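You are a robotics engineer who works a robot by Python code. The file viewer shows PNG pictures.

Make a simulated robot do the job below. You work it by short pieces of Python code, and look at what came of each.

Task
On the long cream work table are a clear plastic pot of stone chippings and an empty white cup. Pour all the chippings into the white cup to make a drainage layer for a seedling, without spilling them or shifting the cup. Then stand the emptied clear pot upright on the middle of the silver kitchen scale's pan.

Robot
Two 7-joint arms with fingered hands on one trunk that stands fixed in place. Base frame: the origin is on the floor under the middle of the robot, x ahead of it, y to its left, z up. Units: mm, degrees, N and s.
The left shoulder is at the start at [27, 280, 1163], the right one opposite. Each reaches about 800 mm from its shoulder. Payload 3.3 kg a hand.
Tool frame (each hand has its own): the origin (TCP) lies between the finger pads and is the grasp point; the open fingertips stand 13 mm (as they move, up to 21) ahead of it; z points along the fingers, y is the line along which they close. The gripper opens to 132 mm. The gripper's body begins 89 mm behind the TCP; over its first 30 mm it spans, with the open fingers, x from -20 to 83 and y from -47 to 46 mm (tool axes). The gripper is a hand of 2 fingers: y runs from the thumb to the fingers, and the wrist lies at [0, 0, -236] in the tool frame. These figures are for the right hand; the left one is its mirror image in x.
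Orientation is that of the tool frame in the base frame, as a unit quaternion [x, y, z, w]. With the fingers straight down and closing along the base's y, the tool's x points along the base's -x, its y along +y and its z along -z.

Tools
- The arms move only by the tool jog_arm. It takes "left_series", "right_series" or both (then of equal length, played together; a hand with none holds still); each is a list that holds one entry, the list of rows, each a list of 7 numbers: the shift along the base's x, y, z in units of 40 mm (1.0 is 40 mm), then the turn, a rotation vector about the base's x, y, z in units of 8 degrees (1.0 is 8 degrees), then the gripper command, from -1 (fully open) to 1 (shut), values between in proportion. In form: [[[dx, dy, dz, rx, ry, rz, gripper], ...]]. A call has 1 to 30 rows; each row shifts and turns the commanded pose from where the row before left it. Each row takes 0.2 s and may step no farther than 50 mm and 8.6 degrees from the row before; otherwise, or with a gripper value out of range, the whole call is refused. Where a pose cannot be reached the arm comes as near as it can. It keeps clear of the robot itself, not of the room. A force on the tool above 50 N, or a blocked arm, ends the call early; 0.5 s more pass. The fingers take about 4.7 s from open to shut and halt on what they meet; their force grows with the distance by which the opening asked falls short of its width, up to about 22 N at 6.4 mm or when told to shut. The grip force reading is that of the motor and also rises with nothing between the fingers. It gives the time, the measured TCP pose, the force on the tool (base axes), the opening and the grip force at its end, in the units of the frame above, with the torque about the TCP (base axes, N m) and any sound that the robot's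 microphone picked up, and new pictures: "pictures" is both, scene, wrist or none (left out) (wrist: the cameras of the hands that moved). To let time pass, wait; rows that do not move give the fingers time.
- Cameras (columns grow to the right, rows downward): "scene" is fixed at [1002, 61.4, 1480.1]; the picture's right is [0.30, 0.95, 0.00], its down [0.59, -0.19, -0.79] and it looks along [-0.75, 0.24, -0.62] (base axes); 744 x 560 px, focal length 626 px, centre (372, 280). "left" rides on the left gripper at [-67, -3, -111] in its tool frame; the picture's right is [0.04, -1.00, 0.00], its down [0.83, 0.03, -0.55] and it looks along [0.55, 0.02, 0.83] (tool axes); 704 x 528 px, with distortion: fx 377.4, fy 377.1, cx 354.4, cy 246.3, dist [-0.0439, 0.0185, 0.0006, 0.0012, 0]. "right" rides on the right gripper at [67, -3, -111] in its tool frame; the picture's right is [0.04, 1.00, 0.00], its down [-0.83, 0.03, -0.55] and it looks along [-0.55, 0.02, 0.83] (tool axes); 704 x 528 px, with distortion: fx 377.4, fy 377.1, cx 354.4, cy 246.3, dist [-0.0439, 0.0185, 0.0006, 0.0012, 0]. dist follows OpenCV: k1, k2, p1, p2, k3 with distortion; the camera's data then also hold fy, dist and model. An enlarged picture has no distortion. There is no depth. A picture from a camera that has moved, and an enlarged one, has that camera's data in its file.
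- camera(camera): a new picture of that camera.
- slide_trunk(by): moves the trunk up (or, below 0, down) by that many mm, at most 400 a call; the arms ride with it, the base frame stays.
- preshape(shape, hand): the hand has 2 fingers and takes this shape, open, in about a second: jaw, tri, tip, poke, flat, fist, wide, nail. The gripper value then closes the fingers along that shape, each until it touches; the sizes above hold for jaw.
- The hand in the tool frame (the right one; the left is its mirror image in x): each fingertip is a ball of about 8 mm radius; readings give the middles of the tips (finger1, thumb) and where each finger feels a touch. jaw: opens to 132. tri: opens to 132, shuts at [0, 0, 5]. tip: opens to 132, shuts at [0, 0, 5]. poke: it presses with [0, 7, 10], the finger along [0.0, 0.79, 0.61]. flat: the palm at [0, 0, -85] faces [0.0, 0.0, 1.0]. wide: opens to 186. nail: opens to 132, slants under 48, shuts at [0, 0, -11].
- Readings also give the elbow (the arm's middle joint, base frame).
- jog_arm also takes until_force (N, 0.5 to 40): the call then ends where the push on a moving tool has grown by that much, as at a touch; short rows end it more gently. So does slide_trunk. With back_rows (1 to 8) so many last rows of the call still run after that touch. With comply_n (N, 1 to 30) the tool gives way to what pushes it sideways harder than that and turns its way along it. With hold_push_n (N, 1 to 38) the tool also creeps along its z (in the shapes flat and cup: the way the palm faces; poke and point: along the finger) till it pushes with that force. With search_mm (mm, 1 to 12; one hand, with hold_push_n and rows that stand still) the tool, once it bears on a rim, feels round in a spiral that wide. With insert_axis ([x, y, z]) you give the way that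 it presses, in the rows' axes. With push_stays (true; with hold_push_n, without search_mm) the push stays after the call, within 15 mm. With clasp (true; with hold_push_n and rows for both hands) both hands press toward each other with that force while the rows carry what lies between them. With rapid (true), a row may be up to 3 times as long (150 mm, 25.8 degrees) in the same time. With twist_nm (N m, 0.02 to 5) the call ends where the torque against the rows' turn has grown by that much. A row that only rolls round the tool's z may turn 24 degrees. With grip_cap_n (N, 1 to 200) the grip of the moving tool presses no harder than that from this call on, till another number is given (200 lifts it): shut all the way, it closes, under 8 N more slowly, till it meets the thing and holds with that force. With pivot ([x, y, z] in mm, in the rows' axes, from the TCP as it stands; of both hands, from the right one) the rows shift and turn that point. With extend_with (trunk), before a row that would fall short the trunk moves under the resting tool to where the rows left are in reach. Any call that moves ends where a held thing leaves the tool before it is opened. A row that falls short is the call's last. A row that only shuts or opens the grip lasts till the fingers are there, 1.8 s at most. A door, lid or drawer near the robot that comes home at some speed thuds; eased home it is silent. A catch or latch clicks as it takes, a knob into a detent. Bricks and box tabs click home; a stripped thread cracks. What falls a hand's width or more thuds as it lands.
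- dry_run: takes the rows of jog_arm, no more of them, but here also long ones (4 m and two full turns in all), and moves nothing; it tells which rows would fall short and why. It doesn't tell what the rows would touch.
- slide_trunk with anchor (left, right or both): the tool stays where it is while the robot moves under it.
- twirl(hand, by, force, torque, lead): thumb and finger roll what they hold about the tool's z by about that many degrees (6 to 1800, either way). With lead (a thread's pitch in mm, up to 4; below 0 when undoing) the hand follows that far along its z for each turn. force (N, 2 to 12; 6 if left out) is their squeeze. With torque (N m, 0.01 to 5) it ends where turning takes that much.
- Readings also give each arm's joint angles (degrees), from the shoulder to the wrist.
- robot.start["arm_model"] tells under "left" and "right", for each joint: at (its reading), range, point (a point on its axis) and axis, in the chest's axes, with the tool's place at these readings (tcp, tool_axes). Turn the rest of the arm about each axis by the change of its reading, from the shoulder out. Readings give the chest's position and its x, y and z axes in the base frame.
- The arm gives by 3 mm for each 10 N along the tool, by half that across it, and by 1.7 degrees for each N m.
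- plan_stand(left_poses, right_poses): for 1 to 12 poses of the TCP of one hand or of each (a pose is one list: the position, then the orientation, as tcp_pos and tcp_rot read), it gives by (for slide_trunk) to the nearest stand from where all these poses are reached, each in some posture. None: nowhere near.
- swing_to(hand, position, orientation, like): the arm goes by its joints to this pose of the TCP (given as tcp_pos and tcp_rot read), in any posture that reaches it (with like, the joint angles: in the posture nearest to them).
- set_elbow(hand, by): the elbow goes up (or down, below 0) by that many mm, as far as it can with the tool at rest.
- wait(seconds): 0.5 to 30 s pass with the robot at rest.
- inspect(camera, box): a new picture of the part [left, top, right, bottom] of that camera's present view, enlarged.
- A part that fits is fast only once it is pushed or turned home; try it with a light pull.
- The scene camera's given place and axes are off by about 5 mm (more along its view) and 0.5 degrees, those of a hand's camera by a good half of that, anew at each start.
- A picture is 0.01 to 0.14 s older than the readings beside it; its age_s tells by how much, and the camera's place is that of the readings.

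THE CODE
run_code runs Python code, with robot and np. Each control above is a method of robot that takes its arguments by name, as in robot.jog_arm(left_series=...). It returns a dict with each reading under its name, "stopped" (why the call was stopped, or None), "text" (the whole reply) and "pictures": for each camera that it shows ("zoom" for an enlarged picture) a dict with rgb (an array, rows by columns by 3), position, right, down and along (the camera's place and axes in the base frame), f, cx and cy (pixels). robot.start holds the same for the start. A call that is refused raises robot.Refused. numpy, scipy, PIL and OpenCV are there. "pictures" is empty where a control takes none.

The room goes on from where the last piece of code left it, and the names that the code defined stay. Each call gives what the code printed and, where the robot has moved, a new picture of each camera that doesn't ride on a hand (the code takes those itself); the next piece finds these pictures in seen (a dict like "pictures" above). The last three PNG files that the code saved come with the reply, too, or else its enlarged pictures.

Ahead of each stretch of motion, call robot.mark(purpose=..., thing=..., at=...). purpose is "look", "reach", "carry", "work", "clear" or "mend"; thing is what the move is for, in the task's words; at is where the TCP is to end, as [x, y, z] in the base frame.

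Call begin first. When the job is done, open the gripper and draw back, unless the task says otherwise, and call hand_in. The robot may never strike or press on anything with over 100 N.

Request:
begin()

```text
The code runs in /workdir/runs/start0.
time: 0.0
left_tcp_pos: [252.8, 323.1, 1124.9]
left_tcp_rot: [-0.001, 1.0, -0.001, 0.0]
left_contact_force: [0.7, -1.2, -0.4]
left_ft_torque: [0.02, -0.03, 0.0]
left_gripper_width: 131.8
left_gripper_force: 0.0
left_shape: jaw
left_fingertips: [[0.0, 73.3, 4.7], [-0.4, -75.0, 4.6]]
left_joint angles: [-1.4, 142.2, 42.1, 124.1, -74.3, 59.0, -114.2]
left_elbow: [66.9, 447.4, 1400.0]
right_tcp_pos: [282.3, 11.5, 1191.1]
right_tcp_rot: [0.001, 1.0, -0.001, 0.0]
right_contact_force: [0.6, -0.8, 0.0]
right_ft_torque: [-0.01, 0.02, 0.01]
right_gripper_width: 131.9
right_gripper_force: 0.2
right_shape: jaw
right_fingertips: [[0.5, 74.2, 5.2], [-0.2, -73.4, 5.0]]
right_joint angles: [169.7, -13.0, -128.2, 78.4, -16.2, 83.5, 126.9]
right_elbow: [106.8, -191.1, 1434.5]
trunk travel left (down, up): [-444.0, 317.0]
chest position: [11.0, 2.2, 1162.1]
chest axes: [[0.9993, -0.0001, -0.0374], [0.0, 1.0, -0.0017], [0.0374, 0.0017, 0.9993]]
at 0 s; pictures: scene
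```

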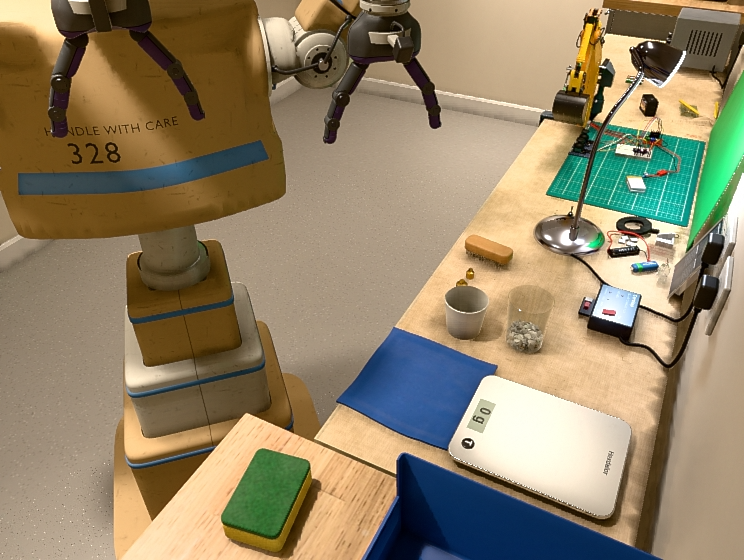

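```python
from PIL import Image
print(robot.start.keys())
print(robot.start['arm_model'])
sc=robot.start['pictures']['scene']
print({k:v for k,v in sc.items() if k!='rgb'})
z=robot.inspect(camera='scene',box=[420,250,580,370])
print({k:v for k,v in z['pictures']['zoom'].items() if k!='rgb'})
Z1=z['pictures']['zoom']
Image.fromarray(Z1['rgb']).save('z1.png')
for c in ['left','right']:
    p=robot.camera(camera=c)['pictures'][c]
    print({k:v for k,v in p.items() if k!='rgb'})
    Image.fromarray(p['rgb']).save(c+'.png')
    globals()['P0'+c]=p
```

```text
dict_keys(['stopped', 'text', 'time', 'left_tcp_pos', 'left_tcp_rot', 'left_contact_force', 'left_ft_torque', 'left_gripper_width', 'left_gripper_force', 'left_shape', 'left_fingertips', 'left_joint angles', 'left_elbow', 'right_tcp_pos', 'right_tcp_rot', 'right_contact_force', 'right_ft_torque', 'right_gripper_width', 'right_gripper_force', 'right_shape', 'right_fingertips', 'right_joint angles', 'right_elbow', 'trunk travel left (down, up)', 'chest position', 'chest axes', 'pictures', 'arm_model'])
{'left': {'at': [-1.37, 142.17, 42.1, 124.09, -74.29, 59.05, -114.17], 'range': [[-66.0, 170.0], [-23.0, 147.0], [-147.0, 147.0], [2.0, 144.0], [-84.0, 84.0], [-115.0, 115.0], [-172.0, 172.0]], 'point': [[17.4, 212.2, 1.2], [17.4, 278.3, 1.3], [18.9, 331.8, 70.4], [43.6, 441.5, 242.7], [177.2, 292.6, 244.4], [233.9, 317.6, 210.2], [236.1, 317.7, 155.3]], 'axis': [[0.0001, -1.0, -0.0017], [0.9998, 0.0001, -0.0217], [-0.0171, -0.6121, -0.7906], [0.6603, 0.5869, -0.4686], [-0.435, -0.2098, -0.8757], [-0.4106, 0.9117, -0.0145], [-0.0391, -0.0018, 0.9992]], 'slides': [False, False, False, False, False, False, False], 'tcp': [243.2, 318.0, -25.9], 'tool_axes': [[-0.9992, -0.0015, -0.0391], [-0.0016, 1.0, 0.0017], [0.0391, 0.0018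, -0.9992]]}, 'right': {'at': [169.73, -13.04, -128.19, 78.43, -16.17, 83.51, 126.86], 'range': [[-66.0, 170.0], [-23.0, 147.0], [-147.0, 147.0], [2.0, 144.0], [-84.0, 84.0], [-115.0, 115.0], [-172.0, 172.0]], 'point': [[17.5, -216.1, 0.5], [17.5, -282.2, 0.4], [32.4, -262.6, 84.2], [83.8, -195.2, 271.8], [204.1, -35.8, 283.4], [260.6, 6.4, 277.6], [262.7, 6.5, 222.6]], 'axis': [[0.0001, -1.0, -0.0017], [0.9844, 0.0004, -0.1761], [0.1715, 0.224, 0.9594], [-0.7983, 0.6023, 0.0021], [0.0523, 0.0658, 0.9965], [-0.5996, 0.8, -0.0214], [0.0384, 0.0021, -0.9993]], 'slides': [False, False, False, False, False, False, False], 'tcp': [269.7, 6.9, 41.4], 'tool_axes': [[-0.9993, -0.0002, -0.0384], [-0.0003, 1.0, 0.0021], [0.0384, 0.0021, -0.9993]]}}
{'position': array([1002. ,   61.4, 1480.1]), 'right': array([0.3006, 0.9538, 0.    ]), 'down': array([ 0.5877, -0.1852, -0.7876]), 'along': array([-0.7512,  0.2367, -0.6161]), 'f': 625.5, 'cx': 372.0, 'cy': 280.0, 'age_s': 0.114}
{'position': array([1002. ,   61.4, 1480.1]), 'right': array([0.3006, 0.9538, 0.    ]), 'down': array([ 0.5877, -0.1852, -0.7876]), 'along': array([-0.7512,  0.2367, -0.6161]), 'f': 2908.6, 'cx': -223.2, 'cy': 140.5, 'age_s': 0.114}
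{'position': array([ 321.6,  318.3, 1235.4]), 'right': array([-0.0396, -0.9992,  0.0021]), 'down': array([-0.8319,  0.0341,  0.5539]), 'along': array([-0.5535,  0.0202, -0.8326]), 'f': 377.4, 'cx': 354.4, 'cy': 246.3, 'fy': 377.1, 'dist': array([-0.0439,  0.0185,  0.0006,  0.0012,  0.    ]), 'model': 'radial', 'age_s': 0.127}
{'position': array([ 216.5,    8.4, 1301. ]), 'right': array([-0.0416,  0.9992, -0.0023]), 'down': array([0.8336, 0.036 , 0.5512]), 'along': array([ 0.5509,  0.021 , -0.8343]), 'f': 377.4, 'cx': 354.4, 'cy': 246.3, 'fy': 377.1, 'dist': array([-0.0439,  0.0185,  0.0006,  0.0012,  0.    ]), 'model': 'radial', 'age_s': 0.103}
at 0 s; pictures: z1.png, left.png, right.png
```

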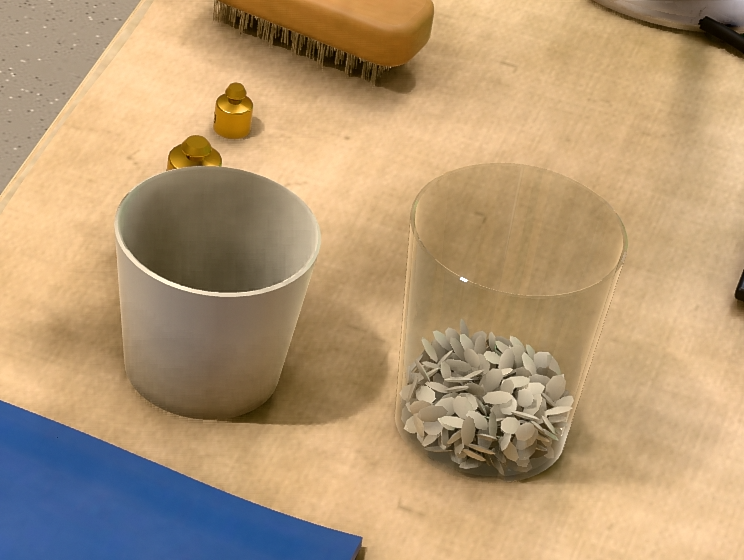

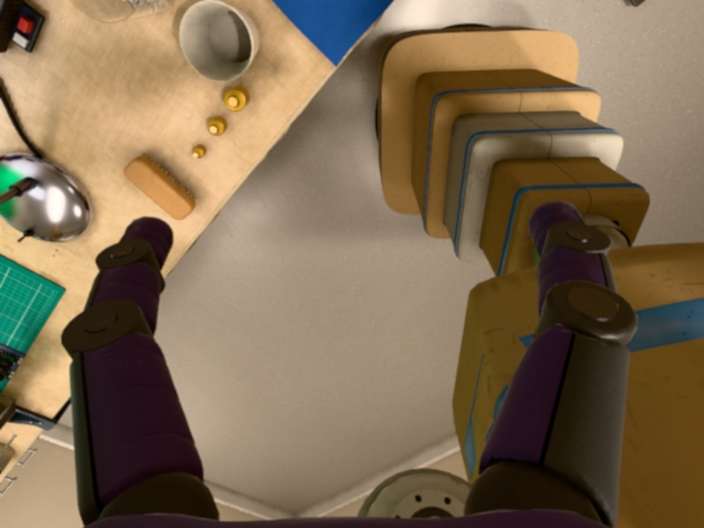

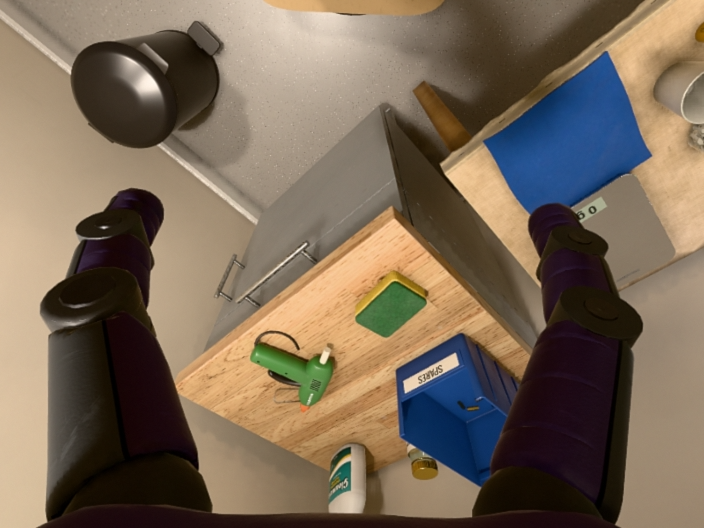

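```python
def zoom(cam,box,name):
    z=robot.inspect(camera=cam,box=box)['pictures']['zoom']
    Image.fromarray(z['rgb']).save(name+'.png')
    print(name,z['rgb'].shape,{k:v for k,v in z.items() if k!='rgb'})
    return z
ZL=zoom('left',[50,0,290,180],'zl')
ZR=zoom('right',[440,20,704,300],'zr')
ZS=zoom('scene',[430,360,650,530],'zs')
```

```text
zl (525, 704, 3) {'position': array([ 321.6,  318.3, 1235.4]), 'right': array([-0.0396, -0.9992,  0.0021]), 'down': array([-0.8319,  0.0341,  0.5539]), 'along': array([-0.5535,  0.0202, -0.8326]), 'f': 1055.9, 'cx': 881.5, 'cy': 710.9, 'age_s': 0.127}
zr (525, 704, 3) {'position': array([ 216.5,    8.4, 1301. ]), 'right': array([-0.0416,  0.9992, -0.0023]), 'down': array([0.8336, 0.036 , 0.5512]), 'along': array([ 0.5509,  0.021 , -0.8343]), 'f': 689.5, 'cx': -7.7, 'cy': 424.6, 'age_s': 0.103}
zs (560, 744, 3) {'position': array([1002. ,   61.4, 1480.1]), 'right': array([0.3006, 0.9538, 0.    ]), 'down': array([ 0.5877, -0.1852, -0.7876]), 'along': array([-0.7512,  0.2367, -0.6161]), 'f': 2060.5, 'cx': -181.4, 'cy': -263.5, 'age_s': 0.114}
at 0 s; pictures: zl.png, zr.png, zs.png
```

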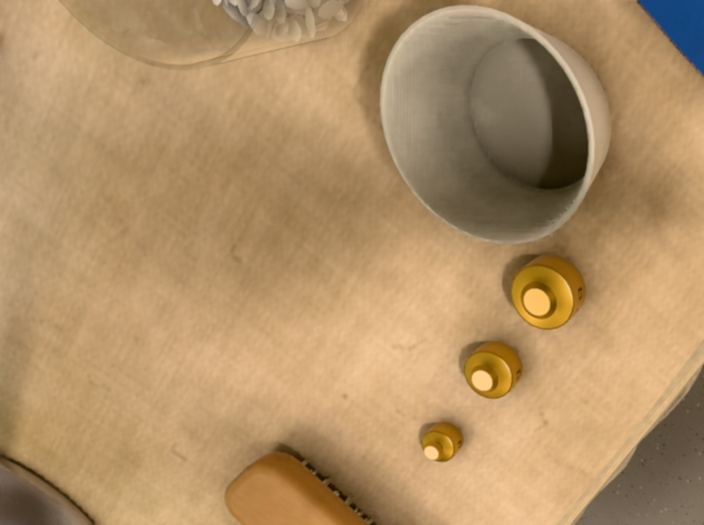

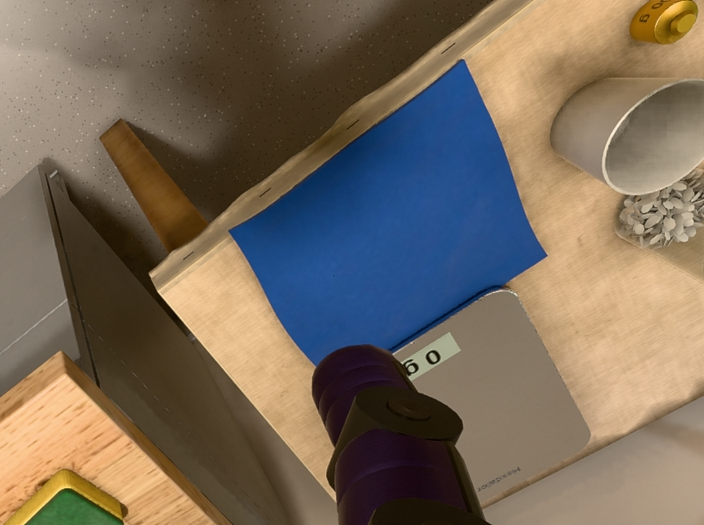

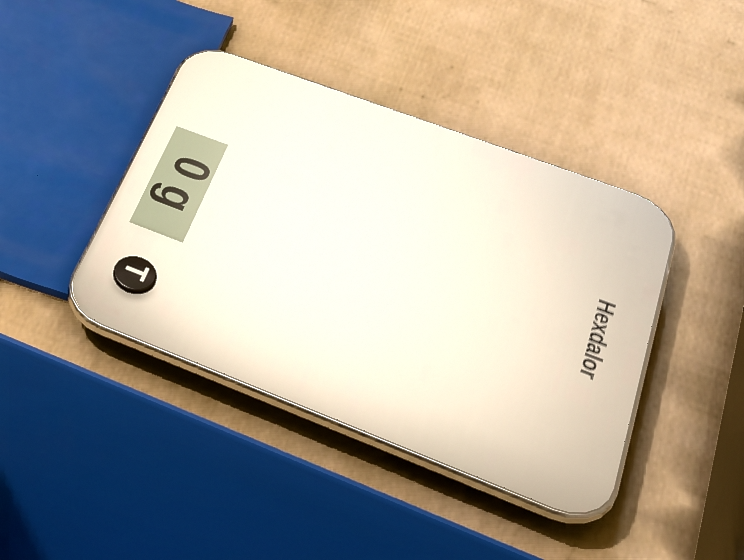

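```python
import cv2
from scipy.spatial.transform import Rotation as Rot
from scipy.optimize import least_squares
def ray(p,u,v):
    if 'dist' in p and p.get('dist') is not None:
        K=np.array([[p['f'],0,p['cx']],[0,p['fy'],p['cy']],[0,0,1]])
        x,y=cv2.undistortPoints(np.array([[[u,v]]],float),K,np.array(p['dist']))[0,0]
    else:
        x=(u-p['cx'])/p['f'];y=(v-p['cy'])/p['f']
    d=p['along']+x*p['right']+y*p['down']
    return np.array(p['position'],float),d/np.linalg.norm(d)
def proj(p,X):
    X=np.atleast_2d(X)-p['position']
    x=X@p['right']/(X@p['along']);y=X@p['down']/(X@p['along'])
    if 'dist' in p and p.get('dist') is not None:
        k1,k2,p1,p2,k3=p['dist'];r2=x*x+y*y
        s=1+k1*r2+k2*r2**2+k3*r2**3
        x,y=x*s+2*p1*x*y+p2*(r2+2*x*x),y*s+p1*(r2+2*y*y)+2*p2*x*y
        return np.c_[p['cx']+p['f']*x,p['cy']+p['fy']*y]
    return np.c_[p['cx']+p['f']*x,p['cy']+p['f']*y]
def tri(*obs):
    A=np.zeros((3,3));b=np.zeros(3);R=[]
    for p,u,v in obs:
        o,d=ray(p,u,v);M=np.eye(3)-np.outer(d,d);A+=M;b+=M@o;R.append((o,M))
    X=np.linalg.solve(A,b)
    return X.round(1),[round(float(np.linalg.norm(M@(X-o))),1) for o,M in R]
def onz(p,u,v,z):
    o,d=ray(p,u,v);return (o+d*(z-o[2])/d[2]).round(1)
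print('cloth corner A',tri((ZS,233,17),(ZR,547,256)))
print('cloth corner B',tri((sc,394,327),(ZR,464,59)))
print('cloth corner C',tri((sc,336,402),(ZR,229,230)))
print('lcd corner',tri((ZS,228,144),(ZR,460,350)),tri((ZS,176,126),(ZR,449,332)))
print('big weight top',tri((Z1,196,143),(ZL,537,301),(ZR,685,23)))
print('mid weight top',tri((Z1,236,88),(ZL,483,380)))
print('Hex',tri((ZS,606,304),(ZR,519,468)))
```

```text
cloth corner A (array([391.9, 464.5, 757.8]), [0.3, 0.3])
cloth corner B (array([255.5, 337.2, 757.2]), [1.4, 1.4])
cloth corner C (array([383.3, 201.5, 753. ]), [2.5, 2.5])
lcd corner (array([472.8, 420. , 770.2]), [0.2, 0.2]) (array([456.3, 402.7, 770.6]), [0.7, 0.7])
big weight top (array([227.6, 461.1, 795.2]), [13.5, 3.7, 10.7])
mid weight top (array([205.1, 489.6, 808.3]), [7.1, 7.1])
Hex (array([596.6, 531.5, 768.2]), [0.1, 0.1])
at 0 s; pictures: none, as the robot has not moved
```

```python
print('mid weight top',tri((Z1,196,143),(ZL,483,380)))
print('small weight top',tri((Z1,236,88),(ZL,431,452)))
print('big',tri((ZL,537,301),(ZR,685,23)))
ZC=zoom('scene',[425,275,510,350],'zc')
ZP=zoom('scene',[485,278,585,360],'zp')
ZLP=zoom('left',[60,0,190,60],'zlp')
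```

```text
mid weight top (array([194.4, 491.5, 776.2]), [3.0, 3.0])
small weight top (array([162.8, 523.6, 773.5]), [3.2, 3.2])
big (array([226.7, 464. , 776. ]), [0.5, 0.5])
zc (560, 744, 3) {'position': array([1002. ,   61.4, 1480.1]), 'right': array([0.3006, 0.9538, 0.    ]), 'down': array([ 0.5877, -0.1852, -0.7876]), 'along': array([-0.7512,  0.2367, -0.6161]), 'f': 4670.4, 'cx': -341.1, 'cy': 37.3, 'age_s': 0.114}
zp (560, 744, 3) {'position': array([1002. ,   61.4, 1480.1]), 'right': array([0.3006, 0.9538, 0.    ]), 'down': array([ 0.5877, -0.1852, -0.7876]), 'along': array([-0.7512,  0.2367, -0.6161]), 'f': 4271.7, 'cx': -741.2, 'cy': 13.7, 'age_s': 0.114}
zlp (525, 704, 3) {'position': array([ 321.6,  318.3, 1235.4]), 'right': array([-0.0396, -0.9992,  0.0021]), 'down': array([-0.8319,  0.0341,  0.5539]), 'along': array([-0.5535,  0.0202, -0.8326]), 'f': 1952.9, 'cx': 1570.9, 'cy': 1411.0, 'age_s': 0.127}
at 0 s; pictures: zc.png, zp.png, zlp.png
```

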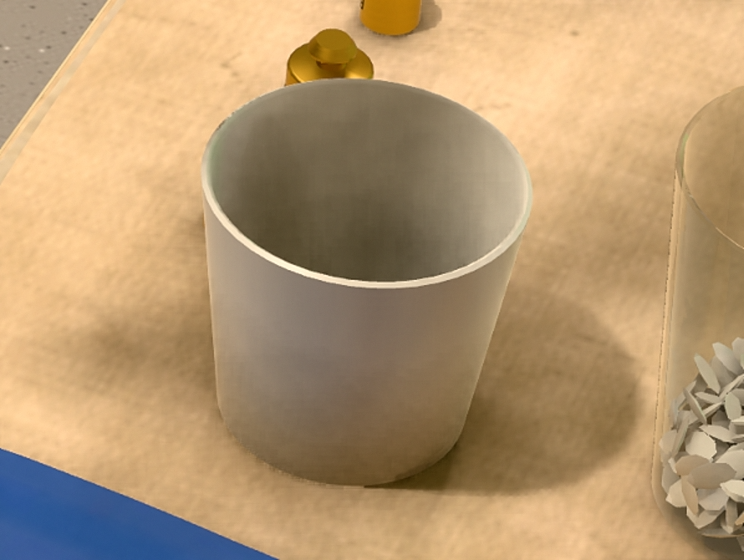

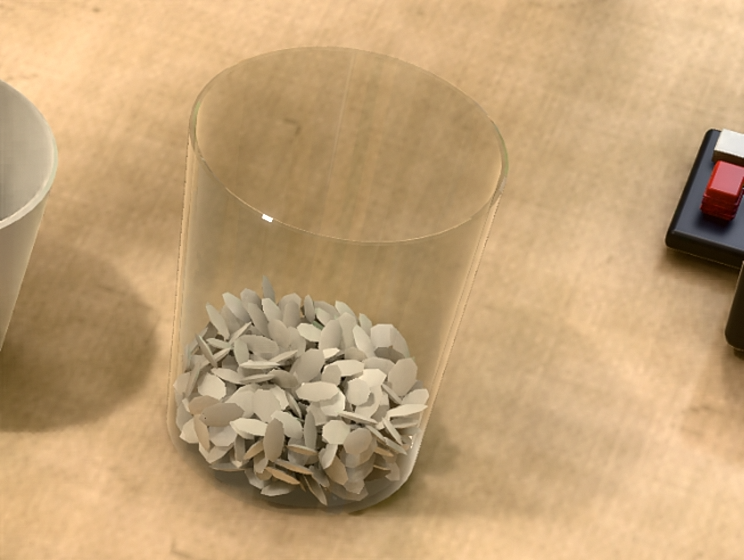

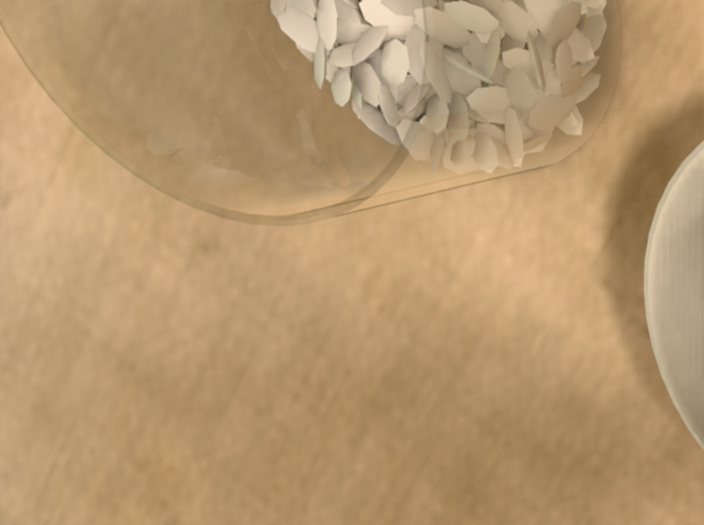

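```python
def fitcirc(obs,x0,zfix=None):
    def res(q):
        z=q[3] if zfix is None else zfix
        r=[]
        for p,pts in obs:
            for u,v in pts:
                o,d=ray(p,u,v);X=o+d*(z-o[2])/d[2]
                r.append(np.hypot(X[0]-q[0],X[1]-q[1])-q[2])
        return r
    s=least_squares(res,x0 if zfix is None else x0[:3])
    return s.x.round(1),np.round(np.sqrt(np.mean(s.fun**2)),2)
cupS=[(202,170),(225,118),(280,88),(340,78),(420,90),(490,124),(532,195),(510,245),(450,281),(385,288),(300,274),(235,236)]
cupL=[(380,100),(395,42),(455,5),(520,21),(570,72),(595,145),(575,212),(515,244),(450,224),(400,172)]
cupR=[(602,160),(612,125),(650,92),(690,79),(635,194),(612,183),(670,186)]
print('cup rim',fitcirc([(ZC,cupS),(ZL,cupL),(ZR,cupR)],[320,450,37,830]))
print('cup rim SL',fitcirc([(ZC,cupS),(ZL,cupL)],[320,450,37,830]))
print('cup rim SR',fitcirc([(ZC,cupS),(ZR,cupR)],[320,450,37,830]))
print('cup rim LR',fitcirc([(ZL,cupL),(ZR,cupR)],[320,450,37,830]))
cupB=[(218,410),(240,447),(290,476),(345,486),(400,480),(440,461),(459,437)]
for z in (750,753,756):print('cup base',z,fitcirc([(ZC,cupB)],[320,450,30,0],z))
potS=[(188,130),(205,85),(255,56),(325,46),(400,60),(465,97),(509,165),(490,210),(440,235),(375,241),(300,230),(240,203),(200,165)]
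potL=[(0,28),(50,100),(120,165),(200,210),(275,225),(340,214),(390,180),(425,110),(438,40)]
print('pot rim',fitcirc([(ZP,potS),(ZLP,potL)],[380,520,37,850]))
potB=[(168,430),(185,467),(230,497),(290,512),(345,512),(390,494),(412,472)]
potBL=[(560,162),(595,130),(615,85),(621,30)]
for z in (750,753,756):print('pot base',z,fitcirc([(ZP,potB)],[380,520,30,0],z),fitcirc([(ZP,potB),(ZLP,potBL)],[380,520,30,0],z))
for z in (840,845,850,855,860):print('pot rim',z,fitcirc([(ZP,potS)],[380,520,37,0],z))
for z in (815,820,825,830):print('cup rim',z,fitcirc([(ZC,cupS)],[380,520,37,0],z),fitcirc([(ZL,cupL)],[320,450,37,0],z))
```

```text
cup rim (array([290.8, 452.6,  36.4, 817.4]), np.float64(1.83))
cup rim SL (array([290.7, 452.7,  36.5, 817.3]), np.float64(1.99))
cup rim SR (array([291.3, 449.9,  36. , 818.5]), np.float64(0.94))
cup rim LR (array([291.4, 457. ,  36.8, 812.5]), np.float64(0.83))
cup base 750 (array([288.9, 450.7,  28.7]), np.float64(0.18))
cup base 753 (array([291.8, 449.1,  28.6]), np.float64(0.18))
cup base 756 (array([294.7, 447.5,  28.4]), np.float64(0.18))
pot rim (array([349.7, 534.4,  36.2, 844.5]), np.float64(1.79))
pot base 750 (array([ 293504.7, -172781.4,  340538.8]), np.float64(8.31)) (array([349.6, 534.3,  28.2]), np.float64(1.58))
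pot base 753 (array([348.8, 533. ,  30.8]), np.float64(0.47)) (array([351.1, 533. ,  29. ]), np.float64(1.48))
pot base 756 (array([351.5, 531.1,  30.7]), np.float64(0.47)) (array([352.5, 531.7,  29.8]), np.float64(1.49))
pot rim 840 (array([344.7, 535.7,  36.3]), np.float64(0.55))
pot rim 845 (array([349.8, 532. ,  36. ]), np.float64(0.54))
pot rim 850 (array([355. , 528.3,  35.7]), np.float64(0.54))
pot rim 855 (array([360.1, 524.6,  35.4]), np.float64(0.53))
pot rim 860 (array([365.2, 520.9,  35.1]), np.float64(0.53))
cup rim 815 (array([287.7, 451.4,  36.4]), np.float64(0.2)) (array([291.4, 456.3,  36.6]), np.float64(0.3))
cup rim 820 (array([293. , 448.4,  36.2]), np.float64(0.2)) (array([291.8, 454.7,  36.2]), np.float64(0.3))
cup rim 825 (array([298.4, 445.5,  35.9]), np.float64(0.19)) (array([292.1, 453. ,  35.7]), np.float64(0.29))
cup rim 830 (array([303.8, 442.6,  35.6]), np.float64(0.19)) (array([292.5, 451.4,  35.3]), np.float64(0.29))
at 0 s; pictures: none, as the robot has not moved
```

```python
# scale edges (top face)
def line(p,a,b,z): return onz(p,*a,z)[:2],onz(p,*b,z)[:2]
def isect(l1,l2):
    a,b=l1;c,d=l2
    t=np.linalg.solve(np.c_[b-a,c-d],c-a);return a+t[0]*(b-a)
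for z in (768,770,772):
    e1=line(ZS,(240,55),(630,191),z);e2=line(ZS,(672,245),(617,485),z);e3=line(ZS,(550,512),(100,326),z);e4=line(ZS,(76,275),(176,73),z)
    cs=np.array([isect(e1,e2),isect(e2,e3),isect(e3,e4),isect(e4,e1)])
    print(z,cs.round(1).tolist(),cs.mean(0).round(1),[round(np.linalg.norm(cs[i]-cs[i-1]),1) for i in range(4)])
for n,(u,v,z) in dict(lampbase=(570,236,760),brush=(489,250,785),box=(615,310,785),boxbtn=(586,305,775),wall1=(640,540,753),wall2=(690,290,753),tabcorner=(315,438,753)).items():
    print(n,onz(sc,u,v,z))
print('cab corner',tri((sc,247,413),(P0right,391,207)))
print('bin corner',tri((sc,401,455),(P0right,462,334)))
print('lamp base joint',tri((sc,577,222),(P0left,22,186)))
AM=robot.start['arm_model']['left']
def fk(q,chest_p,chest_ax,AM=AM):
    R=np.eye(3);t=np.zeros(3);pts=[]
    for i in range(7):
        p=np.array(AM['point'][i]);a=np.array(AM['axis'][i]);a=a/np.linalg.norm(a)
        pts.append(R@p+t)
        Ri=Rot.from_rotvec(a*np.radians(q[i]-AM['at'][i])).as_matrix()
        t=R@(p-Ri@p)+t;R=R@Ri
    C=np.array(chest_ax).T
    tcp=C@(R@np.array(AM['tcp'])+t)+chest_p
    Rt=C@R@np.array(AM['tool_axes']).T
    return tcp,Rt,np.array([C@p+chest_p for p in pts])
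S0=robot.start
t,R,pts=fk(S0['left_joint angles'],np.array(S0['chest position']),S0['chest axes'])
print(t,R.round(3),pts.round())
```

```text
768 [[563.2, 591.7], [686.1, 470.4], [530.6, 314.4], [407.8, 434.1]] [546.9 452.6] [np.float64(221.4), np.float64(172.7), np.float64(220.3), np.float64(171.5)]
770 [[564.4, 590.3], [687.0, 469.3], [531.8, 313.6], [409.5, 433.1]] [548.2 451.6] [np.float64(220.7), np.float64(172.2), np.float64(219.8), np.float64(171.0)]
772 [[565.7, 588.7], [687.9, 468.1], [533.2, 312.9], [411.2, 432.0]] [549.5 450.4] [np.float64(220.1), np.float64(171.7), np.float64(219.1), np.float64(170.5)]
lampbase [106.4 769.9 760. ]
brush [132.8 571.  785. ]
box [357.5 697.5 785. ]
boxbtn [321.6 666.4 775. ]
wall1 [710.6 499.4 753. ]
wall2 [320.8 892.5 753. ]
tabcorner [439.9 153.3 753. ]
cab corner (array([449.4,  66.5, 849.2]), [0.3, 0.3])
bin corner (array([620.8, 198.7, 915.7]), [16.8, 16.8])
lamp base joint (array([149.6, 739.2, 821.1]), [6.7, 6.7])
[ 253.17889436  320.27326942 1126.45211712] [[-1.    -0.001  0.002]
 [-0.001  1.     0.001]
 [-0.002  0.001 -1.   ]] [[  28.  214. 1162.]
 [  28.  281. 1162.]
 [  33.  334. 1231.]
 [  64.  444. 1402.]
 [ 197.  295. 1399.]
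 [ 253.  320. 1363.]
 [ 253.  320. 1308.]]
at 0 s; pictures: none, as the robot has not moved
```

```python
CP=np.array(S0['chest position']);CA=S0['chest axes']
lo=np.array([r[0] for r in AM['range']]);hi=np.array([r[1] for r in AM['range']])
def Rhand(head,beta):
    h,b=np.radians([head,beta])
    z=np.array([np.cos(h)*np.cos(b),np.sin(h)*np.cos(b),-np.sin(b)])
    y=np.array([-np.sin(h),np.cos(h),0]);x=np.cross(y,z)
    return np.c_[x,y,z]
def ik(p,R,q0,cp=CP,w=0.02):
    def res(q):
        t,Rt,_=fk(q,cp,CA)
        return np.r_[t-p,300*Rot.from_matrix(Rt@R.T).as_rotvec(),w*(q-q0)]
    s=least_squares(res,np.clip(q0,lo+.1,hi-.1),bounds=(lo,hi),max_nfev=60)
    return s.x,np.linalg.norm(s.fun[:6])
POT=np.array([350,534.]);CUP=np.array([291,453.]);ZT=753;ZCUP=818;ZPOT=845
def sols(p,R,cp=CP,n=14):
    rng=np.random.default_rng(0);out=[]
    for i in range(n):
        q,e=ik(p,R,rng.uniform(lo,hi),cp)
        if e<2: out.append((fk(q,cp,CA)[2][3],q))
    out.sort(key=lambda a:a[0][2])
    for el,q in out: print('   ',el.round(),q.round())
import time
t0=time.time()
print('grasp');sols(np.r_[POT,805],Rhand(40,35))
print(time.time()-t0)
def rows_to(p0,R0,p1,R1,g,n=1):
    rv=np.degrees(Rot.from_matrix(R1@R0.T).as_rotvec())
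    return [list(np.r_[(np.array(p1)-p0)/40/n,rv/8/n,g]) for i in range(n)]
p0=np.array(S0['left_tcp_pos']);R0=Rot.from_quat(S0['left_tcp_rot']).as_matrix()
Rg=Rhand(40,35);pg=np.r_[POT,805]
pre=pg-Rg[:,2]*80+np.array([0,0,30])
r=robot.dry_run(left_series=[rows_to(p0,R0,pre,Rg,-1,12)+rows_to(pre,Rg,pg,Rg,-1,3)])
print(r)
```

```text
grasp
    [-48. 334. 885.] [-19.   9.  18. 125.  22. -56.  99.]
    [-55. 439. 931.] [-24.  33.  -0. 124.  39. -59. 115.]
    [  22.  544. 1035.] [170. 112. 137. 123.  60. -66. 143.]
    [ 292.  207. 1058.] [ 75. -18. 142. 124. -50. -62.  27.]
    [ 301.  222. 1072.] [ 78. -15. 147. 124. -53. -63.  23.]
0.6256887912750244
{'stopped': None, 'text': 'left hand would fall short: row 4, 5, 6, 7, 8, 9, 10, 11, 12 (row 4: joint 4 at its end (1 is at the shoulder); short by 21.0 mm and 5.0 degrees; another posture of the arm reaches the last pose; with extend_with the robot looks for a place from which the rows are in reach)\nleft fingertips at the last pose, as now bent (base frame): [[306.0, 591.0, 804.0], [402.0, 477.0, 804.0]]', 'left hand would fall short': 'row 4, 5, 6, 7, 8, 9, 10, 11, 12 (row 4: joint 4 at its end (1 is at the shoulder); short by 21.0 mm and 5.0 degrees; another posture of the arm reaches the last pose; with extend_with the robot looks for a place from which the rows are in reach)', 'left fingertips at the last pose, as now bent (base frame)': [[306.0, 591.0, 804.0], [402.0, 477.0, 804.0]], 'pictures': {}}
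at 0 s; pictures: scene
```

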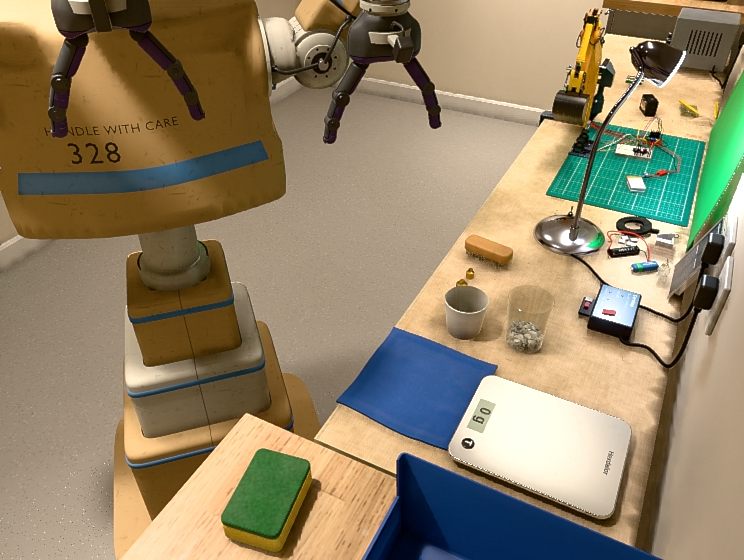

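```python
np.set_printoptions(suppress=True,linewidth=160)
Rg=Rhand(42,32);pg=np.r_[POT,806]
pre=pg-Rg[:,2]*70+np.array([0,0,50])
print(pre)
sols(pre,Rg)
q0=np.array(S0['left_joint angles'])
qpre,e=ik(pre,Rg,np.array([-25,45,0,130,40,-60,115.]));print(qpre,e)
for s in np.linspace(0,1,11):
    q=q0+(qpre-q0)*s;t,R,pts=fk(q,CP,CA);print(t.round(),R[:,2].round(2),pts[3].round(),pts[5].round())
Zlamp=zoom('scene',[500,20,744,270],'zlamp')
ZLl=zoom('left',[0,130,140,260],'zll')
Zh=zoom('scene',[250,0,470,160],'zh')
```

```text
[305.88442119 494.27815442 893.0943485 ]
[ -5.1490615  -23.          31.4763472  144.          28.68428765 -61.31403855  54.2512403 ] 19.733512823837067
[ 253.  320. 1126.] [ 0.  0. -1.] [  64.  444. 1402.] [ 253.  320. 1363.]
[ 303.  300. 1114.] [ 0.2  -0.28 -0.94] [  62.  506. 1345.] [ 256.  366. 1336.]
[ 349.  272. 1127.] [ 0.39 -0.55 -0.74] [  58.  550. 1273.] [ 256.  402. 1302.]
[ 387.  259. 1167.] [ 0.57 -0.71 -0.41] [  53.  571. 1192.] [ 252.  428. 1263.]
[ 415.  278. 1218.] [ 0.71 -0.7  -0.02] [  46.  567. 1108.] [ 246.  444. 1223.]
[ 428.  336. 1259.] [ 0.81 -0.49  0.33] [  39.  540. 1028.] [ 238.  452. 1182.]
[ 427.  421. 1262.] [ 0.85 -0.13  0.51] [ 31. 491. 960.] [ 226.  452. 1141.]
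[ 410.  508. 1215.] [0.83 0.27 0.48] [ 25. 425. 908.] [ 213.  444. 1101.]
[ 382.  566. 1119.] [0.78 0.58 0.24] [ 20. 347. 877.] [ 198.  428. 1063.]
[348. 567. 995.] [ 0.7   0.7  -0.14] [ 18. 263. 870.] [ 182.  402. 1029.]
[316. 502. 879.] [ 0.64  0.57 -0.52] [ 18. 180. 888.] [ 166.  367. 1001.]
zlamp (560, 744, 3) {'position': array([1002. ,   61.4, 1480.1]), 'right': array([0.3006, 0.9538, 0.    ]), 'down': array([ 0.5877, -0.1852, -0.7876]), 'along': array([-0.7512,  0.2367, -0.6161]), 'f': 1401.1, 'cx': -89.3, 'cy': 582.4, 'age_s': 0.114}
zll (525, 704, 3) {'position': array([ 321.6,  318.3, 1235.4]), 'right': array([-0.0396, -0.9992,  0.0021]), 'down': array([-0.8319,  0.0341,  0.5539]), 'along': array([-0.5535,  0.0202, -0.8326]), 'f': 1478.9, 'cx': 1493.7, 'cy': 470.2, 'age_s': 0.127}
zh (560, 744, 3) {'position': array([1002. ,   61.4, 1480.1]), 'right': array([0.3006, 0.9538, 0.    ]), 'down': array([ 0.5877, -0.1852, -0.7876]), 'along': array([-0.7512,  0.2367, -0.6161]), 'f': 2115.3, 'cx': 412.6, 'cy': 946.9, 'age_s': 0.114}
at 0 s; pictures: zlamp.png, zll.png, zh.png
```

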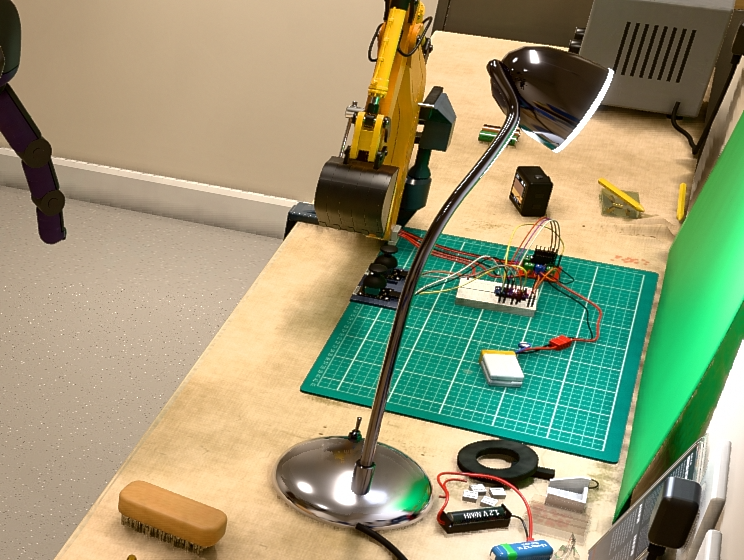

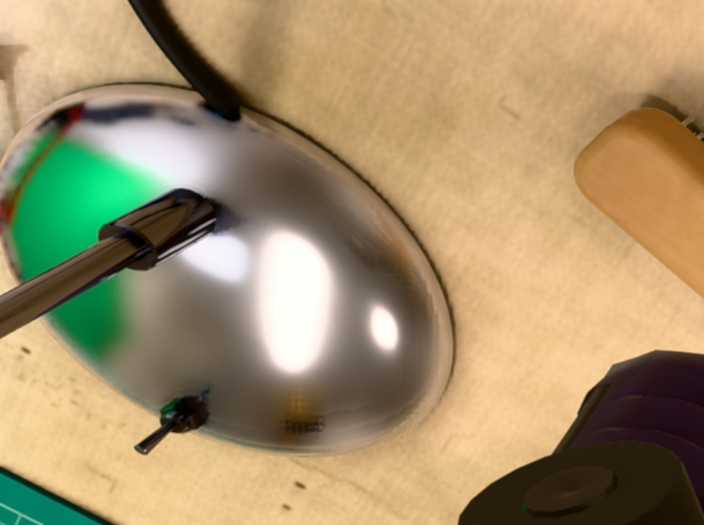

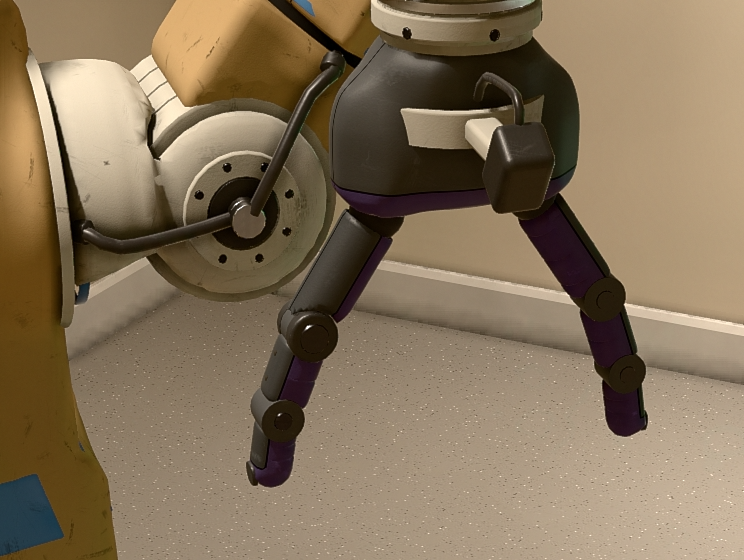

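```python
def Rz(a): return Rot.from_euler('z',a,degrees=True).as_matrix()
def Ry(a): return Rot.from_euler('y',a,degrees=True).as_matrix()
def pour_pose(theta,dhead,lip,psi,beta,hg=39,Rp=36):
    # pot frame: x toward the lip, z up; origin at TCP
    Rpot=Rz(dhead)@Ry(theta)
    Rt=Rpot@Rhand(psi,beta)
    return lip-Rpot@np.array([Rp,0,hg]),Rt
for dz in (80,120,160):
    cp=CP+np.array([0,0,dz]);print('dz',dz)
    beta=30;Rg=Rhand(42,beta);pg=np.r_[POT,806];pre=pg-Rg[:,2]*75+np.array([0,0,35])
    q=np.array([-20,35,0,120,40,-60,115.])
    seq=[('pre',pre,Rg),('grasp',pg,Rg),('lift',pg+[0,0,60],Rg)]
    for th in (45,90,110,135):
        p,R=pour_pose(th,-85,np.r_[CUP+[0,12],828 if th>60 else 850],68,beta);seq.append((th,p,R))
    seq.append(('place',np.array([548,452,823.]),Rhand(25,beta)))
    for n,p,R in seq:
        q,e=ik(p,R,q,cp);pts=fk(q,cp,CA)[2]
        print('  ',n,p.round(),q.round(),round(e,1),pts[3].round(),pts[5].round(),'cam',(p+R@[-67,-3,-111]).round())
```

```text
dz 80
   pre [302. 491. 878.] [-30.  16.  -7. 130.  57. -41.  90.] 0.0 [-96. 356. 988.] [150. 354. 997.] cam [257. 446. 992.]
   grasp [350. 534. 806.] [-21.  20.  -2. 105.  38. -35. 113.] 0.0 [-54. 379. 979.] [198. 397. 924.] cam [305. 490. 920.]
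   lift [350. 534. 866.] [-22.  21.   0. 119.  43. -46. 104.] 0.0 [-58. 387. 984.] [198. 397. 984.] cam [305. 490. 980.]
   45 [286. 518. 848.] [-62.  52.  12. 120.  18. -22.  92.] 0.0 [-114.  515. 1141.] [100. 472. 986.] cam [233. 447. 943.]
   90 [288. 504. 864.] [-39.  21.  -7. 120.  49. -18.   7.] 0.0 [-131.  380. 1018.] [109. 370. 941.] cam [239. 386. 885.]
   110 [289. 489. 875.] [-34.  14. -13. 112.  57.  -2. -13.] 0.0 [-117.  343.  996.] [112. 336. 907.] cam [240. 371. 856.]
   135 [291. 467. 881.] [-27.   9. -17.  95.  66.  20. -26.] 0.0 [-89. 317. 977.] [114. 313. 852.] cam [240. 367. 815.]
   place [548. 452. 823.] [ 16. -10.  29.  83.   7. -30.  72.] 0.0 [124. 243. 968.] [363. 366. 941.] cam [493. 423. 937.]
dz 120
   pre [302. 491. 878.] [-30.  19. -11. 121.  55. -36. 101.] 0.0 [ -94.  371. 1032.] [150. 354. 997.] cam [257. 446. 992.]
   grasp [350. 534. 806.] [-19.  21.  -7.  95.  39. -29. 119.] 0.0 [ -43.  382. 1017.] [198. 397. 924.] cam [305. 490. 920.]
   lift [350. 534. 866.] [-22.  23.  -4. 110.  42. -40. 112.] 0.0 [ -55.  394. 1026.] [198. 397. 984.] cam [305. 490. 980.]
   45 [286. 518. 848.] [-53.  57.  -5. 111.  28. -19.  94.] 0.0 [ -85.  524. 1167.] [100. 472. 986.] cam [233. 447. 943.]
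   90 [288. 504. 864.] [-34.  28. -20. 108.  59. -16.  17.] 0.0 [-103.  410. 1055.] [109. 370. 941.] cam [239. 386. 885.]
   110 [289. 489. 875.] [-28.  20. -25.  98.  69.  -2.  -2.] 0.0 [ -86.  370. 1028.] [112. 336. 907.] cam [240. 371. 856.]
   135 [291. 467. 881.] [-19.  11. -27.  76.  79.  18. -11.] 0.0 [ -51.  326. 1004.] [114. 313. 852.] cam [240. 367. 815.]
   place [548. 452. 823.] [ 14.  -3.  21.  72.   9. -22.  83.] 0.0 [ 117.  273. 1003.] [363. 366. 941.] cam [493. 423. 937.]
dz 160
   pre [302. 491. 878.] [-28.  20. -13. 111.  53. -31. 109.] 0.0 [ -87.  374. 1070.] [150. 354. 997.] cam [257. 446. 992.]
   grasp [350. 534. 806.] [-15.  20. -10.  83.  38. -23. 125.] 0.0 [ -27.  376. 1051.] [198. 397. 924.] cam [305. 490. 920.]
   lift [350. 534. 866.] [-20.  23.  -8. 100.  41. -33. 118.] 0.0 [ -47.  392. 1063.] [198. 397. 984.] cam [305. 490. 980.]
   45 [286. 518. 848.] [-42.  55. -17. 102.  31. -15.  94.] 0.0 [ -72.  516. 1180.] [100. 472. 986.] cam [233. 447. 943.]
   90 [288. 504. 864.] [-28.  30. -28.  96.  63. -14.  26.] 0.0 [ -78.  414. 1085.] [109. 370. 941.] cam [239. 386. 885.]
   110 [289. 489. 875.] [-21.  21. -32.  83.  74.  -2.   9.] 0.0 [ -59.  369. 1057.] [112. 336. 907.] cam [240. 371. 856.]
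   135 [291. 467. 881.] [-10.   7. -29.  51.  84.  20.   5.] 0.0 [  -9.  302. 1033.] [114. 313. 852.] cam [240. 367. 815.]
   place [548. 452. 823.] [ 16.   0.  17.  59.  10. -13.  89.] 0.0 [ 126.  291. 1047.] [363. 366. 941.] cam [493. 423. 937.]
at 0 s; pictures: none, as the robot has not moved
```

```python
cp=CP+np.array([0,0,90]);beta=30
for dh,psi in [(-85,55),(-100,55),(-100,68),(-115,60),(-126,60),(-70,60)]:
    print(dh,psi)
    q=np.array([-22,25,0,118,43,-46,108.])
    for th in (75,90,110,135):
        p,R=pour_pose(th,dh,np.r_[CUP,828]-Rz(dh)@[12,0,0],psi,beta)
        q,e=ik(p,R,q,cp);pts=fk(q,cp,CA)[2]
        print('  ',th,p.round(),q.round(),round(e,1),pts[3].round(),pts[5].round(),'cam',(p+R@[-67,-3,-111]).round())
Rg=Rhand(42,beta);pg=np.r_[POT,806];pre=pg-Rg[:,2]*75+np.array([0,0,60])
qpre,e=ik(pre,Rg,np.array([-35,40,0,130,55,-50,105.]),cp);print(pre,qpre,e)
for s in np.linspace(0,1,11):
    q=q0+(qpre-q0)*s;t,R,pts=fk(q,cp,CA);print(t.round(),R[:,2].round(2),pts[3].round(),pts[5].round())
```

```text
-85 55
   75 [286. 512. 853.] [-45.  49.  -8. 126.  40. -45.  41.] 0.0 [ -94.  498. 1100.] [126. 414. 997.] cam [242. 407. 914.]
   90 [287. 504. 864.] [-35.  30. -15. 125.  60. -38.  -2.] 0.0 [-103.  422. 1032.] [130. 372. 981.] cam [244. 386. 897.]
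   110 [288. 489. 875.] [-28.  18. -21. 117.  71. -19. -28.] 0.0 [-90. 359. 997.] [134. 324. 945.] cam [245. 367. 868.]
   135 [290. 467. 881.] [-21.  10. -27.  97.  79.   6. -37.] 0.0 [-62. 319. 977.] [137. 287. 881.] cam [246. 359. 824.]
-100 55
   75 [301. 511. 853.] [-57.  63.  -0. 121.  28. -31.  58.] 0.0 [ -69.  541. 1160.] [122. 458. 997.] cam [231. 421. 914.]
   90 [300. 503. 864.] [-46.  47.  -9. 123.  42. -32.  21.] 0.0 [-102.  491. 1096.] [114. 416. 981.] cam [228. 401. 897.]
   110 [297. 489. 875.] [-38.  31. -17. 118.  57. -17. -13.] 0.0 [-115.  422. 1040.] [106. 369. 945.] cam [225. 382. 868.]
   135 [293. 467. 881.] [-30.  20. -24. 101.  67.   9. -29.] 0.0 [ -99.  369. 1004.] [ 99. 332. 881.] cam [223. 374. 824.]
-100 68
   75 [301. 511. 853.] [-49.  54. -11. 114.  41. -17.  52.] 0.0 [ -90.  513. 1121.] [ 98. 451. 957.] cam [225. 419. 902.]
   90 [300. 503. 864.] [-44.  44. -16. 113.  50. -13.  28.] 0.0 [-105.  479. 1084.] [ 93. 420. 941.] cam [222. 402. 885.]
   110 [297. 489. 875.] [-37.  34. -22. 107.  60.  -0.   5.] 0.0 [-108.  435. 1045.] [ 87. 387. 907.] cam [219. 387. 856.]
   135 [293. 467. 881.] [-29.  25. -27.  90.  69.  20. -10.] 0.0 [ -90.  390. 1008.] [ 83. 364. 852.] cam [219. 384. 815.]
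-115 60
   75 [316. 506. 853.] [-60.  72.  -2. 111.  31. -11.  63.] 0.0 [ -38.  557. 1186.] [118. 502. 982.] cam [222. 437. 910.]
   90 [313. 499. 864.] [-52.  61. -10. 114.  39. -12.  37.] 0.0 [ -74.  532. 1144.] [102. 467. 966.] cam [214. 420. 893.]
   110 [306. 486. 875.] [-44.  46. -18. 110.  50.  -3.   8.] 0.0 [-103.  485. 1089.] [ 84. 428. 931.] cam [207. 404. 863.]
   135 [297. 466. 881.] [-35.  33. -24.  95.  61.  19. -11.] 0.0 [-102.  429. 1037.] [ 70. 399. 870.] cam [204. 398. 821.]
-126 60
   75 [326. 501. 853.] [-51.  85. -21. 104.  40.  -1.  70.] 0.0 [  18.  570. 1211.] [131. 534. 982.] cam [220. 451. 910.]
   90 [321. 494. 864.] [-48.  75. -23. 107.  46.  -4.  47.] 0.0 [ -20.  559. 1178.] [108. 503. 966.] cam [209. 435. 893.]
   110 [312. 482. 875.] [-42.  60. -28. 104.  55.   3.  20.] 0.0 [ -61.  527. 1123.] [ 83. 468. 931.] cam [199. 421. 863.]
   135 [299. 464. 881.] [-33.  44. -34.  89.  66.  22.   1.] 0.0 [ -78.  472. 1058.] [ 64. 442. 870.] cam [195. 416. 821.]
-70 60
   75 [271. 508. 853.] [-33.  23. -12. 125.  62. -42.  10.] 0.0 [-103.  390. 1015.] [134. 366. 982.] cam [253. 393. 910.]
   90 [274. 501. 864.] [-26.  13. -15. 121.  73. -29. -16.] 0.0 [-82. 338. 987.] [147. 329. 966.] cam [260. 375. 893.]
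   110 [279. 487. 875.] [-20.   6. -21. 110.  80. -11. -30.] 0.0 [-57. 302. 973.] [162. 289. 931.] cam [266. 359. 863.]
   135 [286. 466. 881.] [-14.  -1. -21.  87.  84.  11. -36.] 0.0 [-24. 266. 965.] [173. 259. 870.] cam [268. 353. 821.]
[301.73132768 490.53869223 903.5       ] [-28.32219362  18.98860939 -10.42662406 133.65258989  64.68943942 -43.91271698  85.21547069] 0.013274555990144567
[ 253.  320. 1216.] [ 0.  0. -1.] [  64.  444. 1492.] [ 253.  320. 1453.]
[ 298.  299. 1187.] [ 0.11 -0.26 -0.96] [  72.  493. 1448.] [ 272.  360. 1413.]
[ 340.  268. 1173.] [ 0.24 -0.52 -0.82] [  75.  532. 1395.] [ 284.  391. 1367.]
[ 379.  244. 1181.] [ 0.38 -0.72 -0.58] [  71.  558. 1334.] [ 289.  413. 1318.]
[ 415.  241. 1202.] [ 0.55 -0.79 -0.28] [  60.  571. 1270.] [ 286.  427. 1268.]
[ 446.  270. 1222.] [ 0.72 -0.69  0.02] [  43.  569. 1206.] [ 276.  434. 1218.]
[ 466.  329. 1223.] [ 0.87 -0.44  0.22] [  20.  553. 1146.] [ 260.  433. 1171.]
[ 466.  404. 1189.] [ 0.96 -0.09  0.27] [  -6.  523. 1093.] [ 239.  425. 1126.]
[ 438.  473. 1116.] [0.96 0.27 0.13] [ -35.  481. 1049.] [ 212.  410. 1085.]
[ 381.  508. 1014.] [ 0.84  0.52 -0.15] [ -63.  430. 1018.] [ 182.  386. 1050.]
[302. 491. 903.] [ 0.64  0.58 -0.5 ] [-87. 370. 999.] [ 150.  354. 1022.]
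at 0 s; pictures: none, as the robot has not moved
```

```python
robot.mark(purpose='reach',thing='clear plastic pot',at=[350,534,806])
r=robot.slide_trunk(by=90);print(r['text'])
def pose(r): return np.array(r['left_tcp_pos']),Rot.from_quat(r['left_tcp_rot']).as_matrix()
p0,R0=pose(r);CP=np.array(r['chest position']);CA=r['chest axes']
print(robot.dry_run(left_series=[rows_to(p0,R0,pre,Rg,-1,12)])['text'])
for mid,Rm in [((400,380,1080),Rhand(0,40)),((430,350,1120),Rhand(-20,30)),((400,450,1080),Rhand(20,50))]:
    mid=np.array(mid,float)
    print(robot.dry_run(left_series=[rows_to(p0,R0,mid,Rm,-1,10)+rows_to(mid,Rm,pre,Rg,-1,10)])['text'])
```

```text
time: 1.6
left_tcp_pos: [254.5, 322.7, 1214.1]
left_tcp_rot: [-0.001, 1.0, -0.002, -0.001]
left_contact_force: [-0.1, -0.1, -0.1]
left_ft_torque: [0.03, 0.04, -0.02]
left_gripper_width: 131.8
left_gripper_force: 0.2
left_shape: jaw
left_fingertips: [[0.0, 73.3, 4.7], [-0.4, -75.0, 4.6]]
left_joint angles: [0.9, 146.7, 33.8, 123.8, -65.3, 60.0, -113.2]
left_elbow: [45.1, 428.2, 1504.6]
right_tcp_pos: [283.9, 10.9, 1280.8]
right_tcp_rot: [0.001, 1.0, -0.001, -0.001]
right_contact_force: [-0.3, 0.1, 0.8]
right_ft_torque: [0.0, 0.0, -0.01]
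right_gripper_width: 131.9
right_gripper_force: 0.0
right_shape: jaw
right_fingertips: [[0.5, 74.2, 5.2], [-0.2, -73.4, 5.0]]
right_joint angles: [165.2, -17.0, -121.6, 71.1, -52.6, 84.2, 97.3]
right_elbow: [111.5, -174.7, 1513.5]
trunk travel left (down, up): [-534.0, 227.0]
chest position: [6.4, 2.9, 1252.0]
chest axes: [[0.9999, 0.0, -0.0153], [0.0, 1.0, -0.0019], [0.0153, 0.0019, 0.9999]]
left hand would fall short: row 3, 4, 5, 6, 7, 8, 9, 10, 11, 12 (row 3: joint 4 at its end (1 is at the shoulder); short by 8.0 mm and 1.0 degrees; another posture of the arm reaches the last pose; with extend_with the robot looks for a place from which the rows are in reach)
left fingertips at the last pose, as now bent (base frame): [[254.0, 546.0, 903.0], [353.0, 436.0, 903.0]]
left hand would fall short: row 7, 8, 9, 10, 11, 12, 13, 14, 15, 16, 17, 18, 19, 20 (row 7: joint 2, 4 at its end (1 is at the shoulder); short by 19.0 mm and 5.0 degrees; another posture of the arm reaches the last pose; with extend_with the robot looks for a place from which the rows are in reach)
left fingertips at the last pose, as now bent (base frame): [[255.0, 546.0, 904.0], [355.0, 436.0, 903.0]]
left hand would fall short: row 12, 13, 14, 15, 16, 17, 18, 19, 20 (row 12: joint 4 at its end (1 is at the shoulder); short by 18.0 mm and 4.0 degrees; another posture of the arm reaches the last pose; with extend_with the robot looks for a place from which the rows are in reach)
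left fingertips at the last pose, as now bent (base frame): [[255.0, 546.0, 904.0], [355.0, 436.0, 904.0]]
left hand would fall short: row 14, 15, 16, 18, 19, 20 (row 14: joint 2, 4 at its end (1 is at the shoulder); short by 20.0 mm and 3.0 degrees; another posture of the arm reaches the last pose; with extend_with the robot looks for a place from which the rows are in reach)
left fingertips at the last pose, as now bent (base frame): [[255.0, 546.0, 904.0], [355.0, 436.0, 903.0]]
at 2 s; pictures: scene
```

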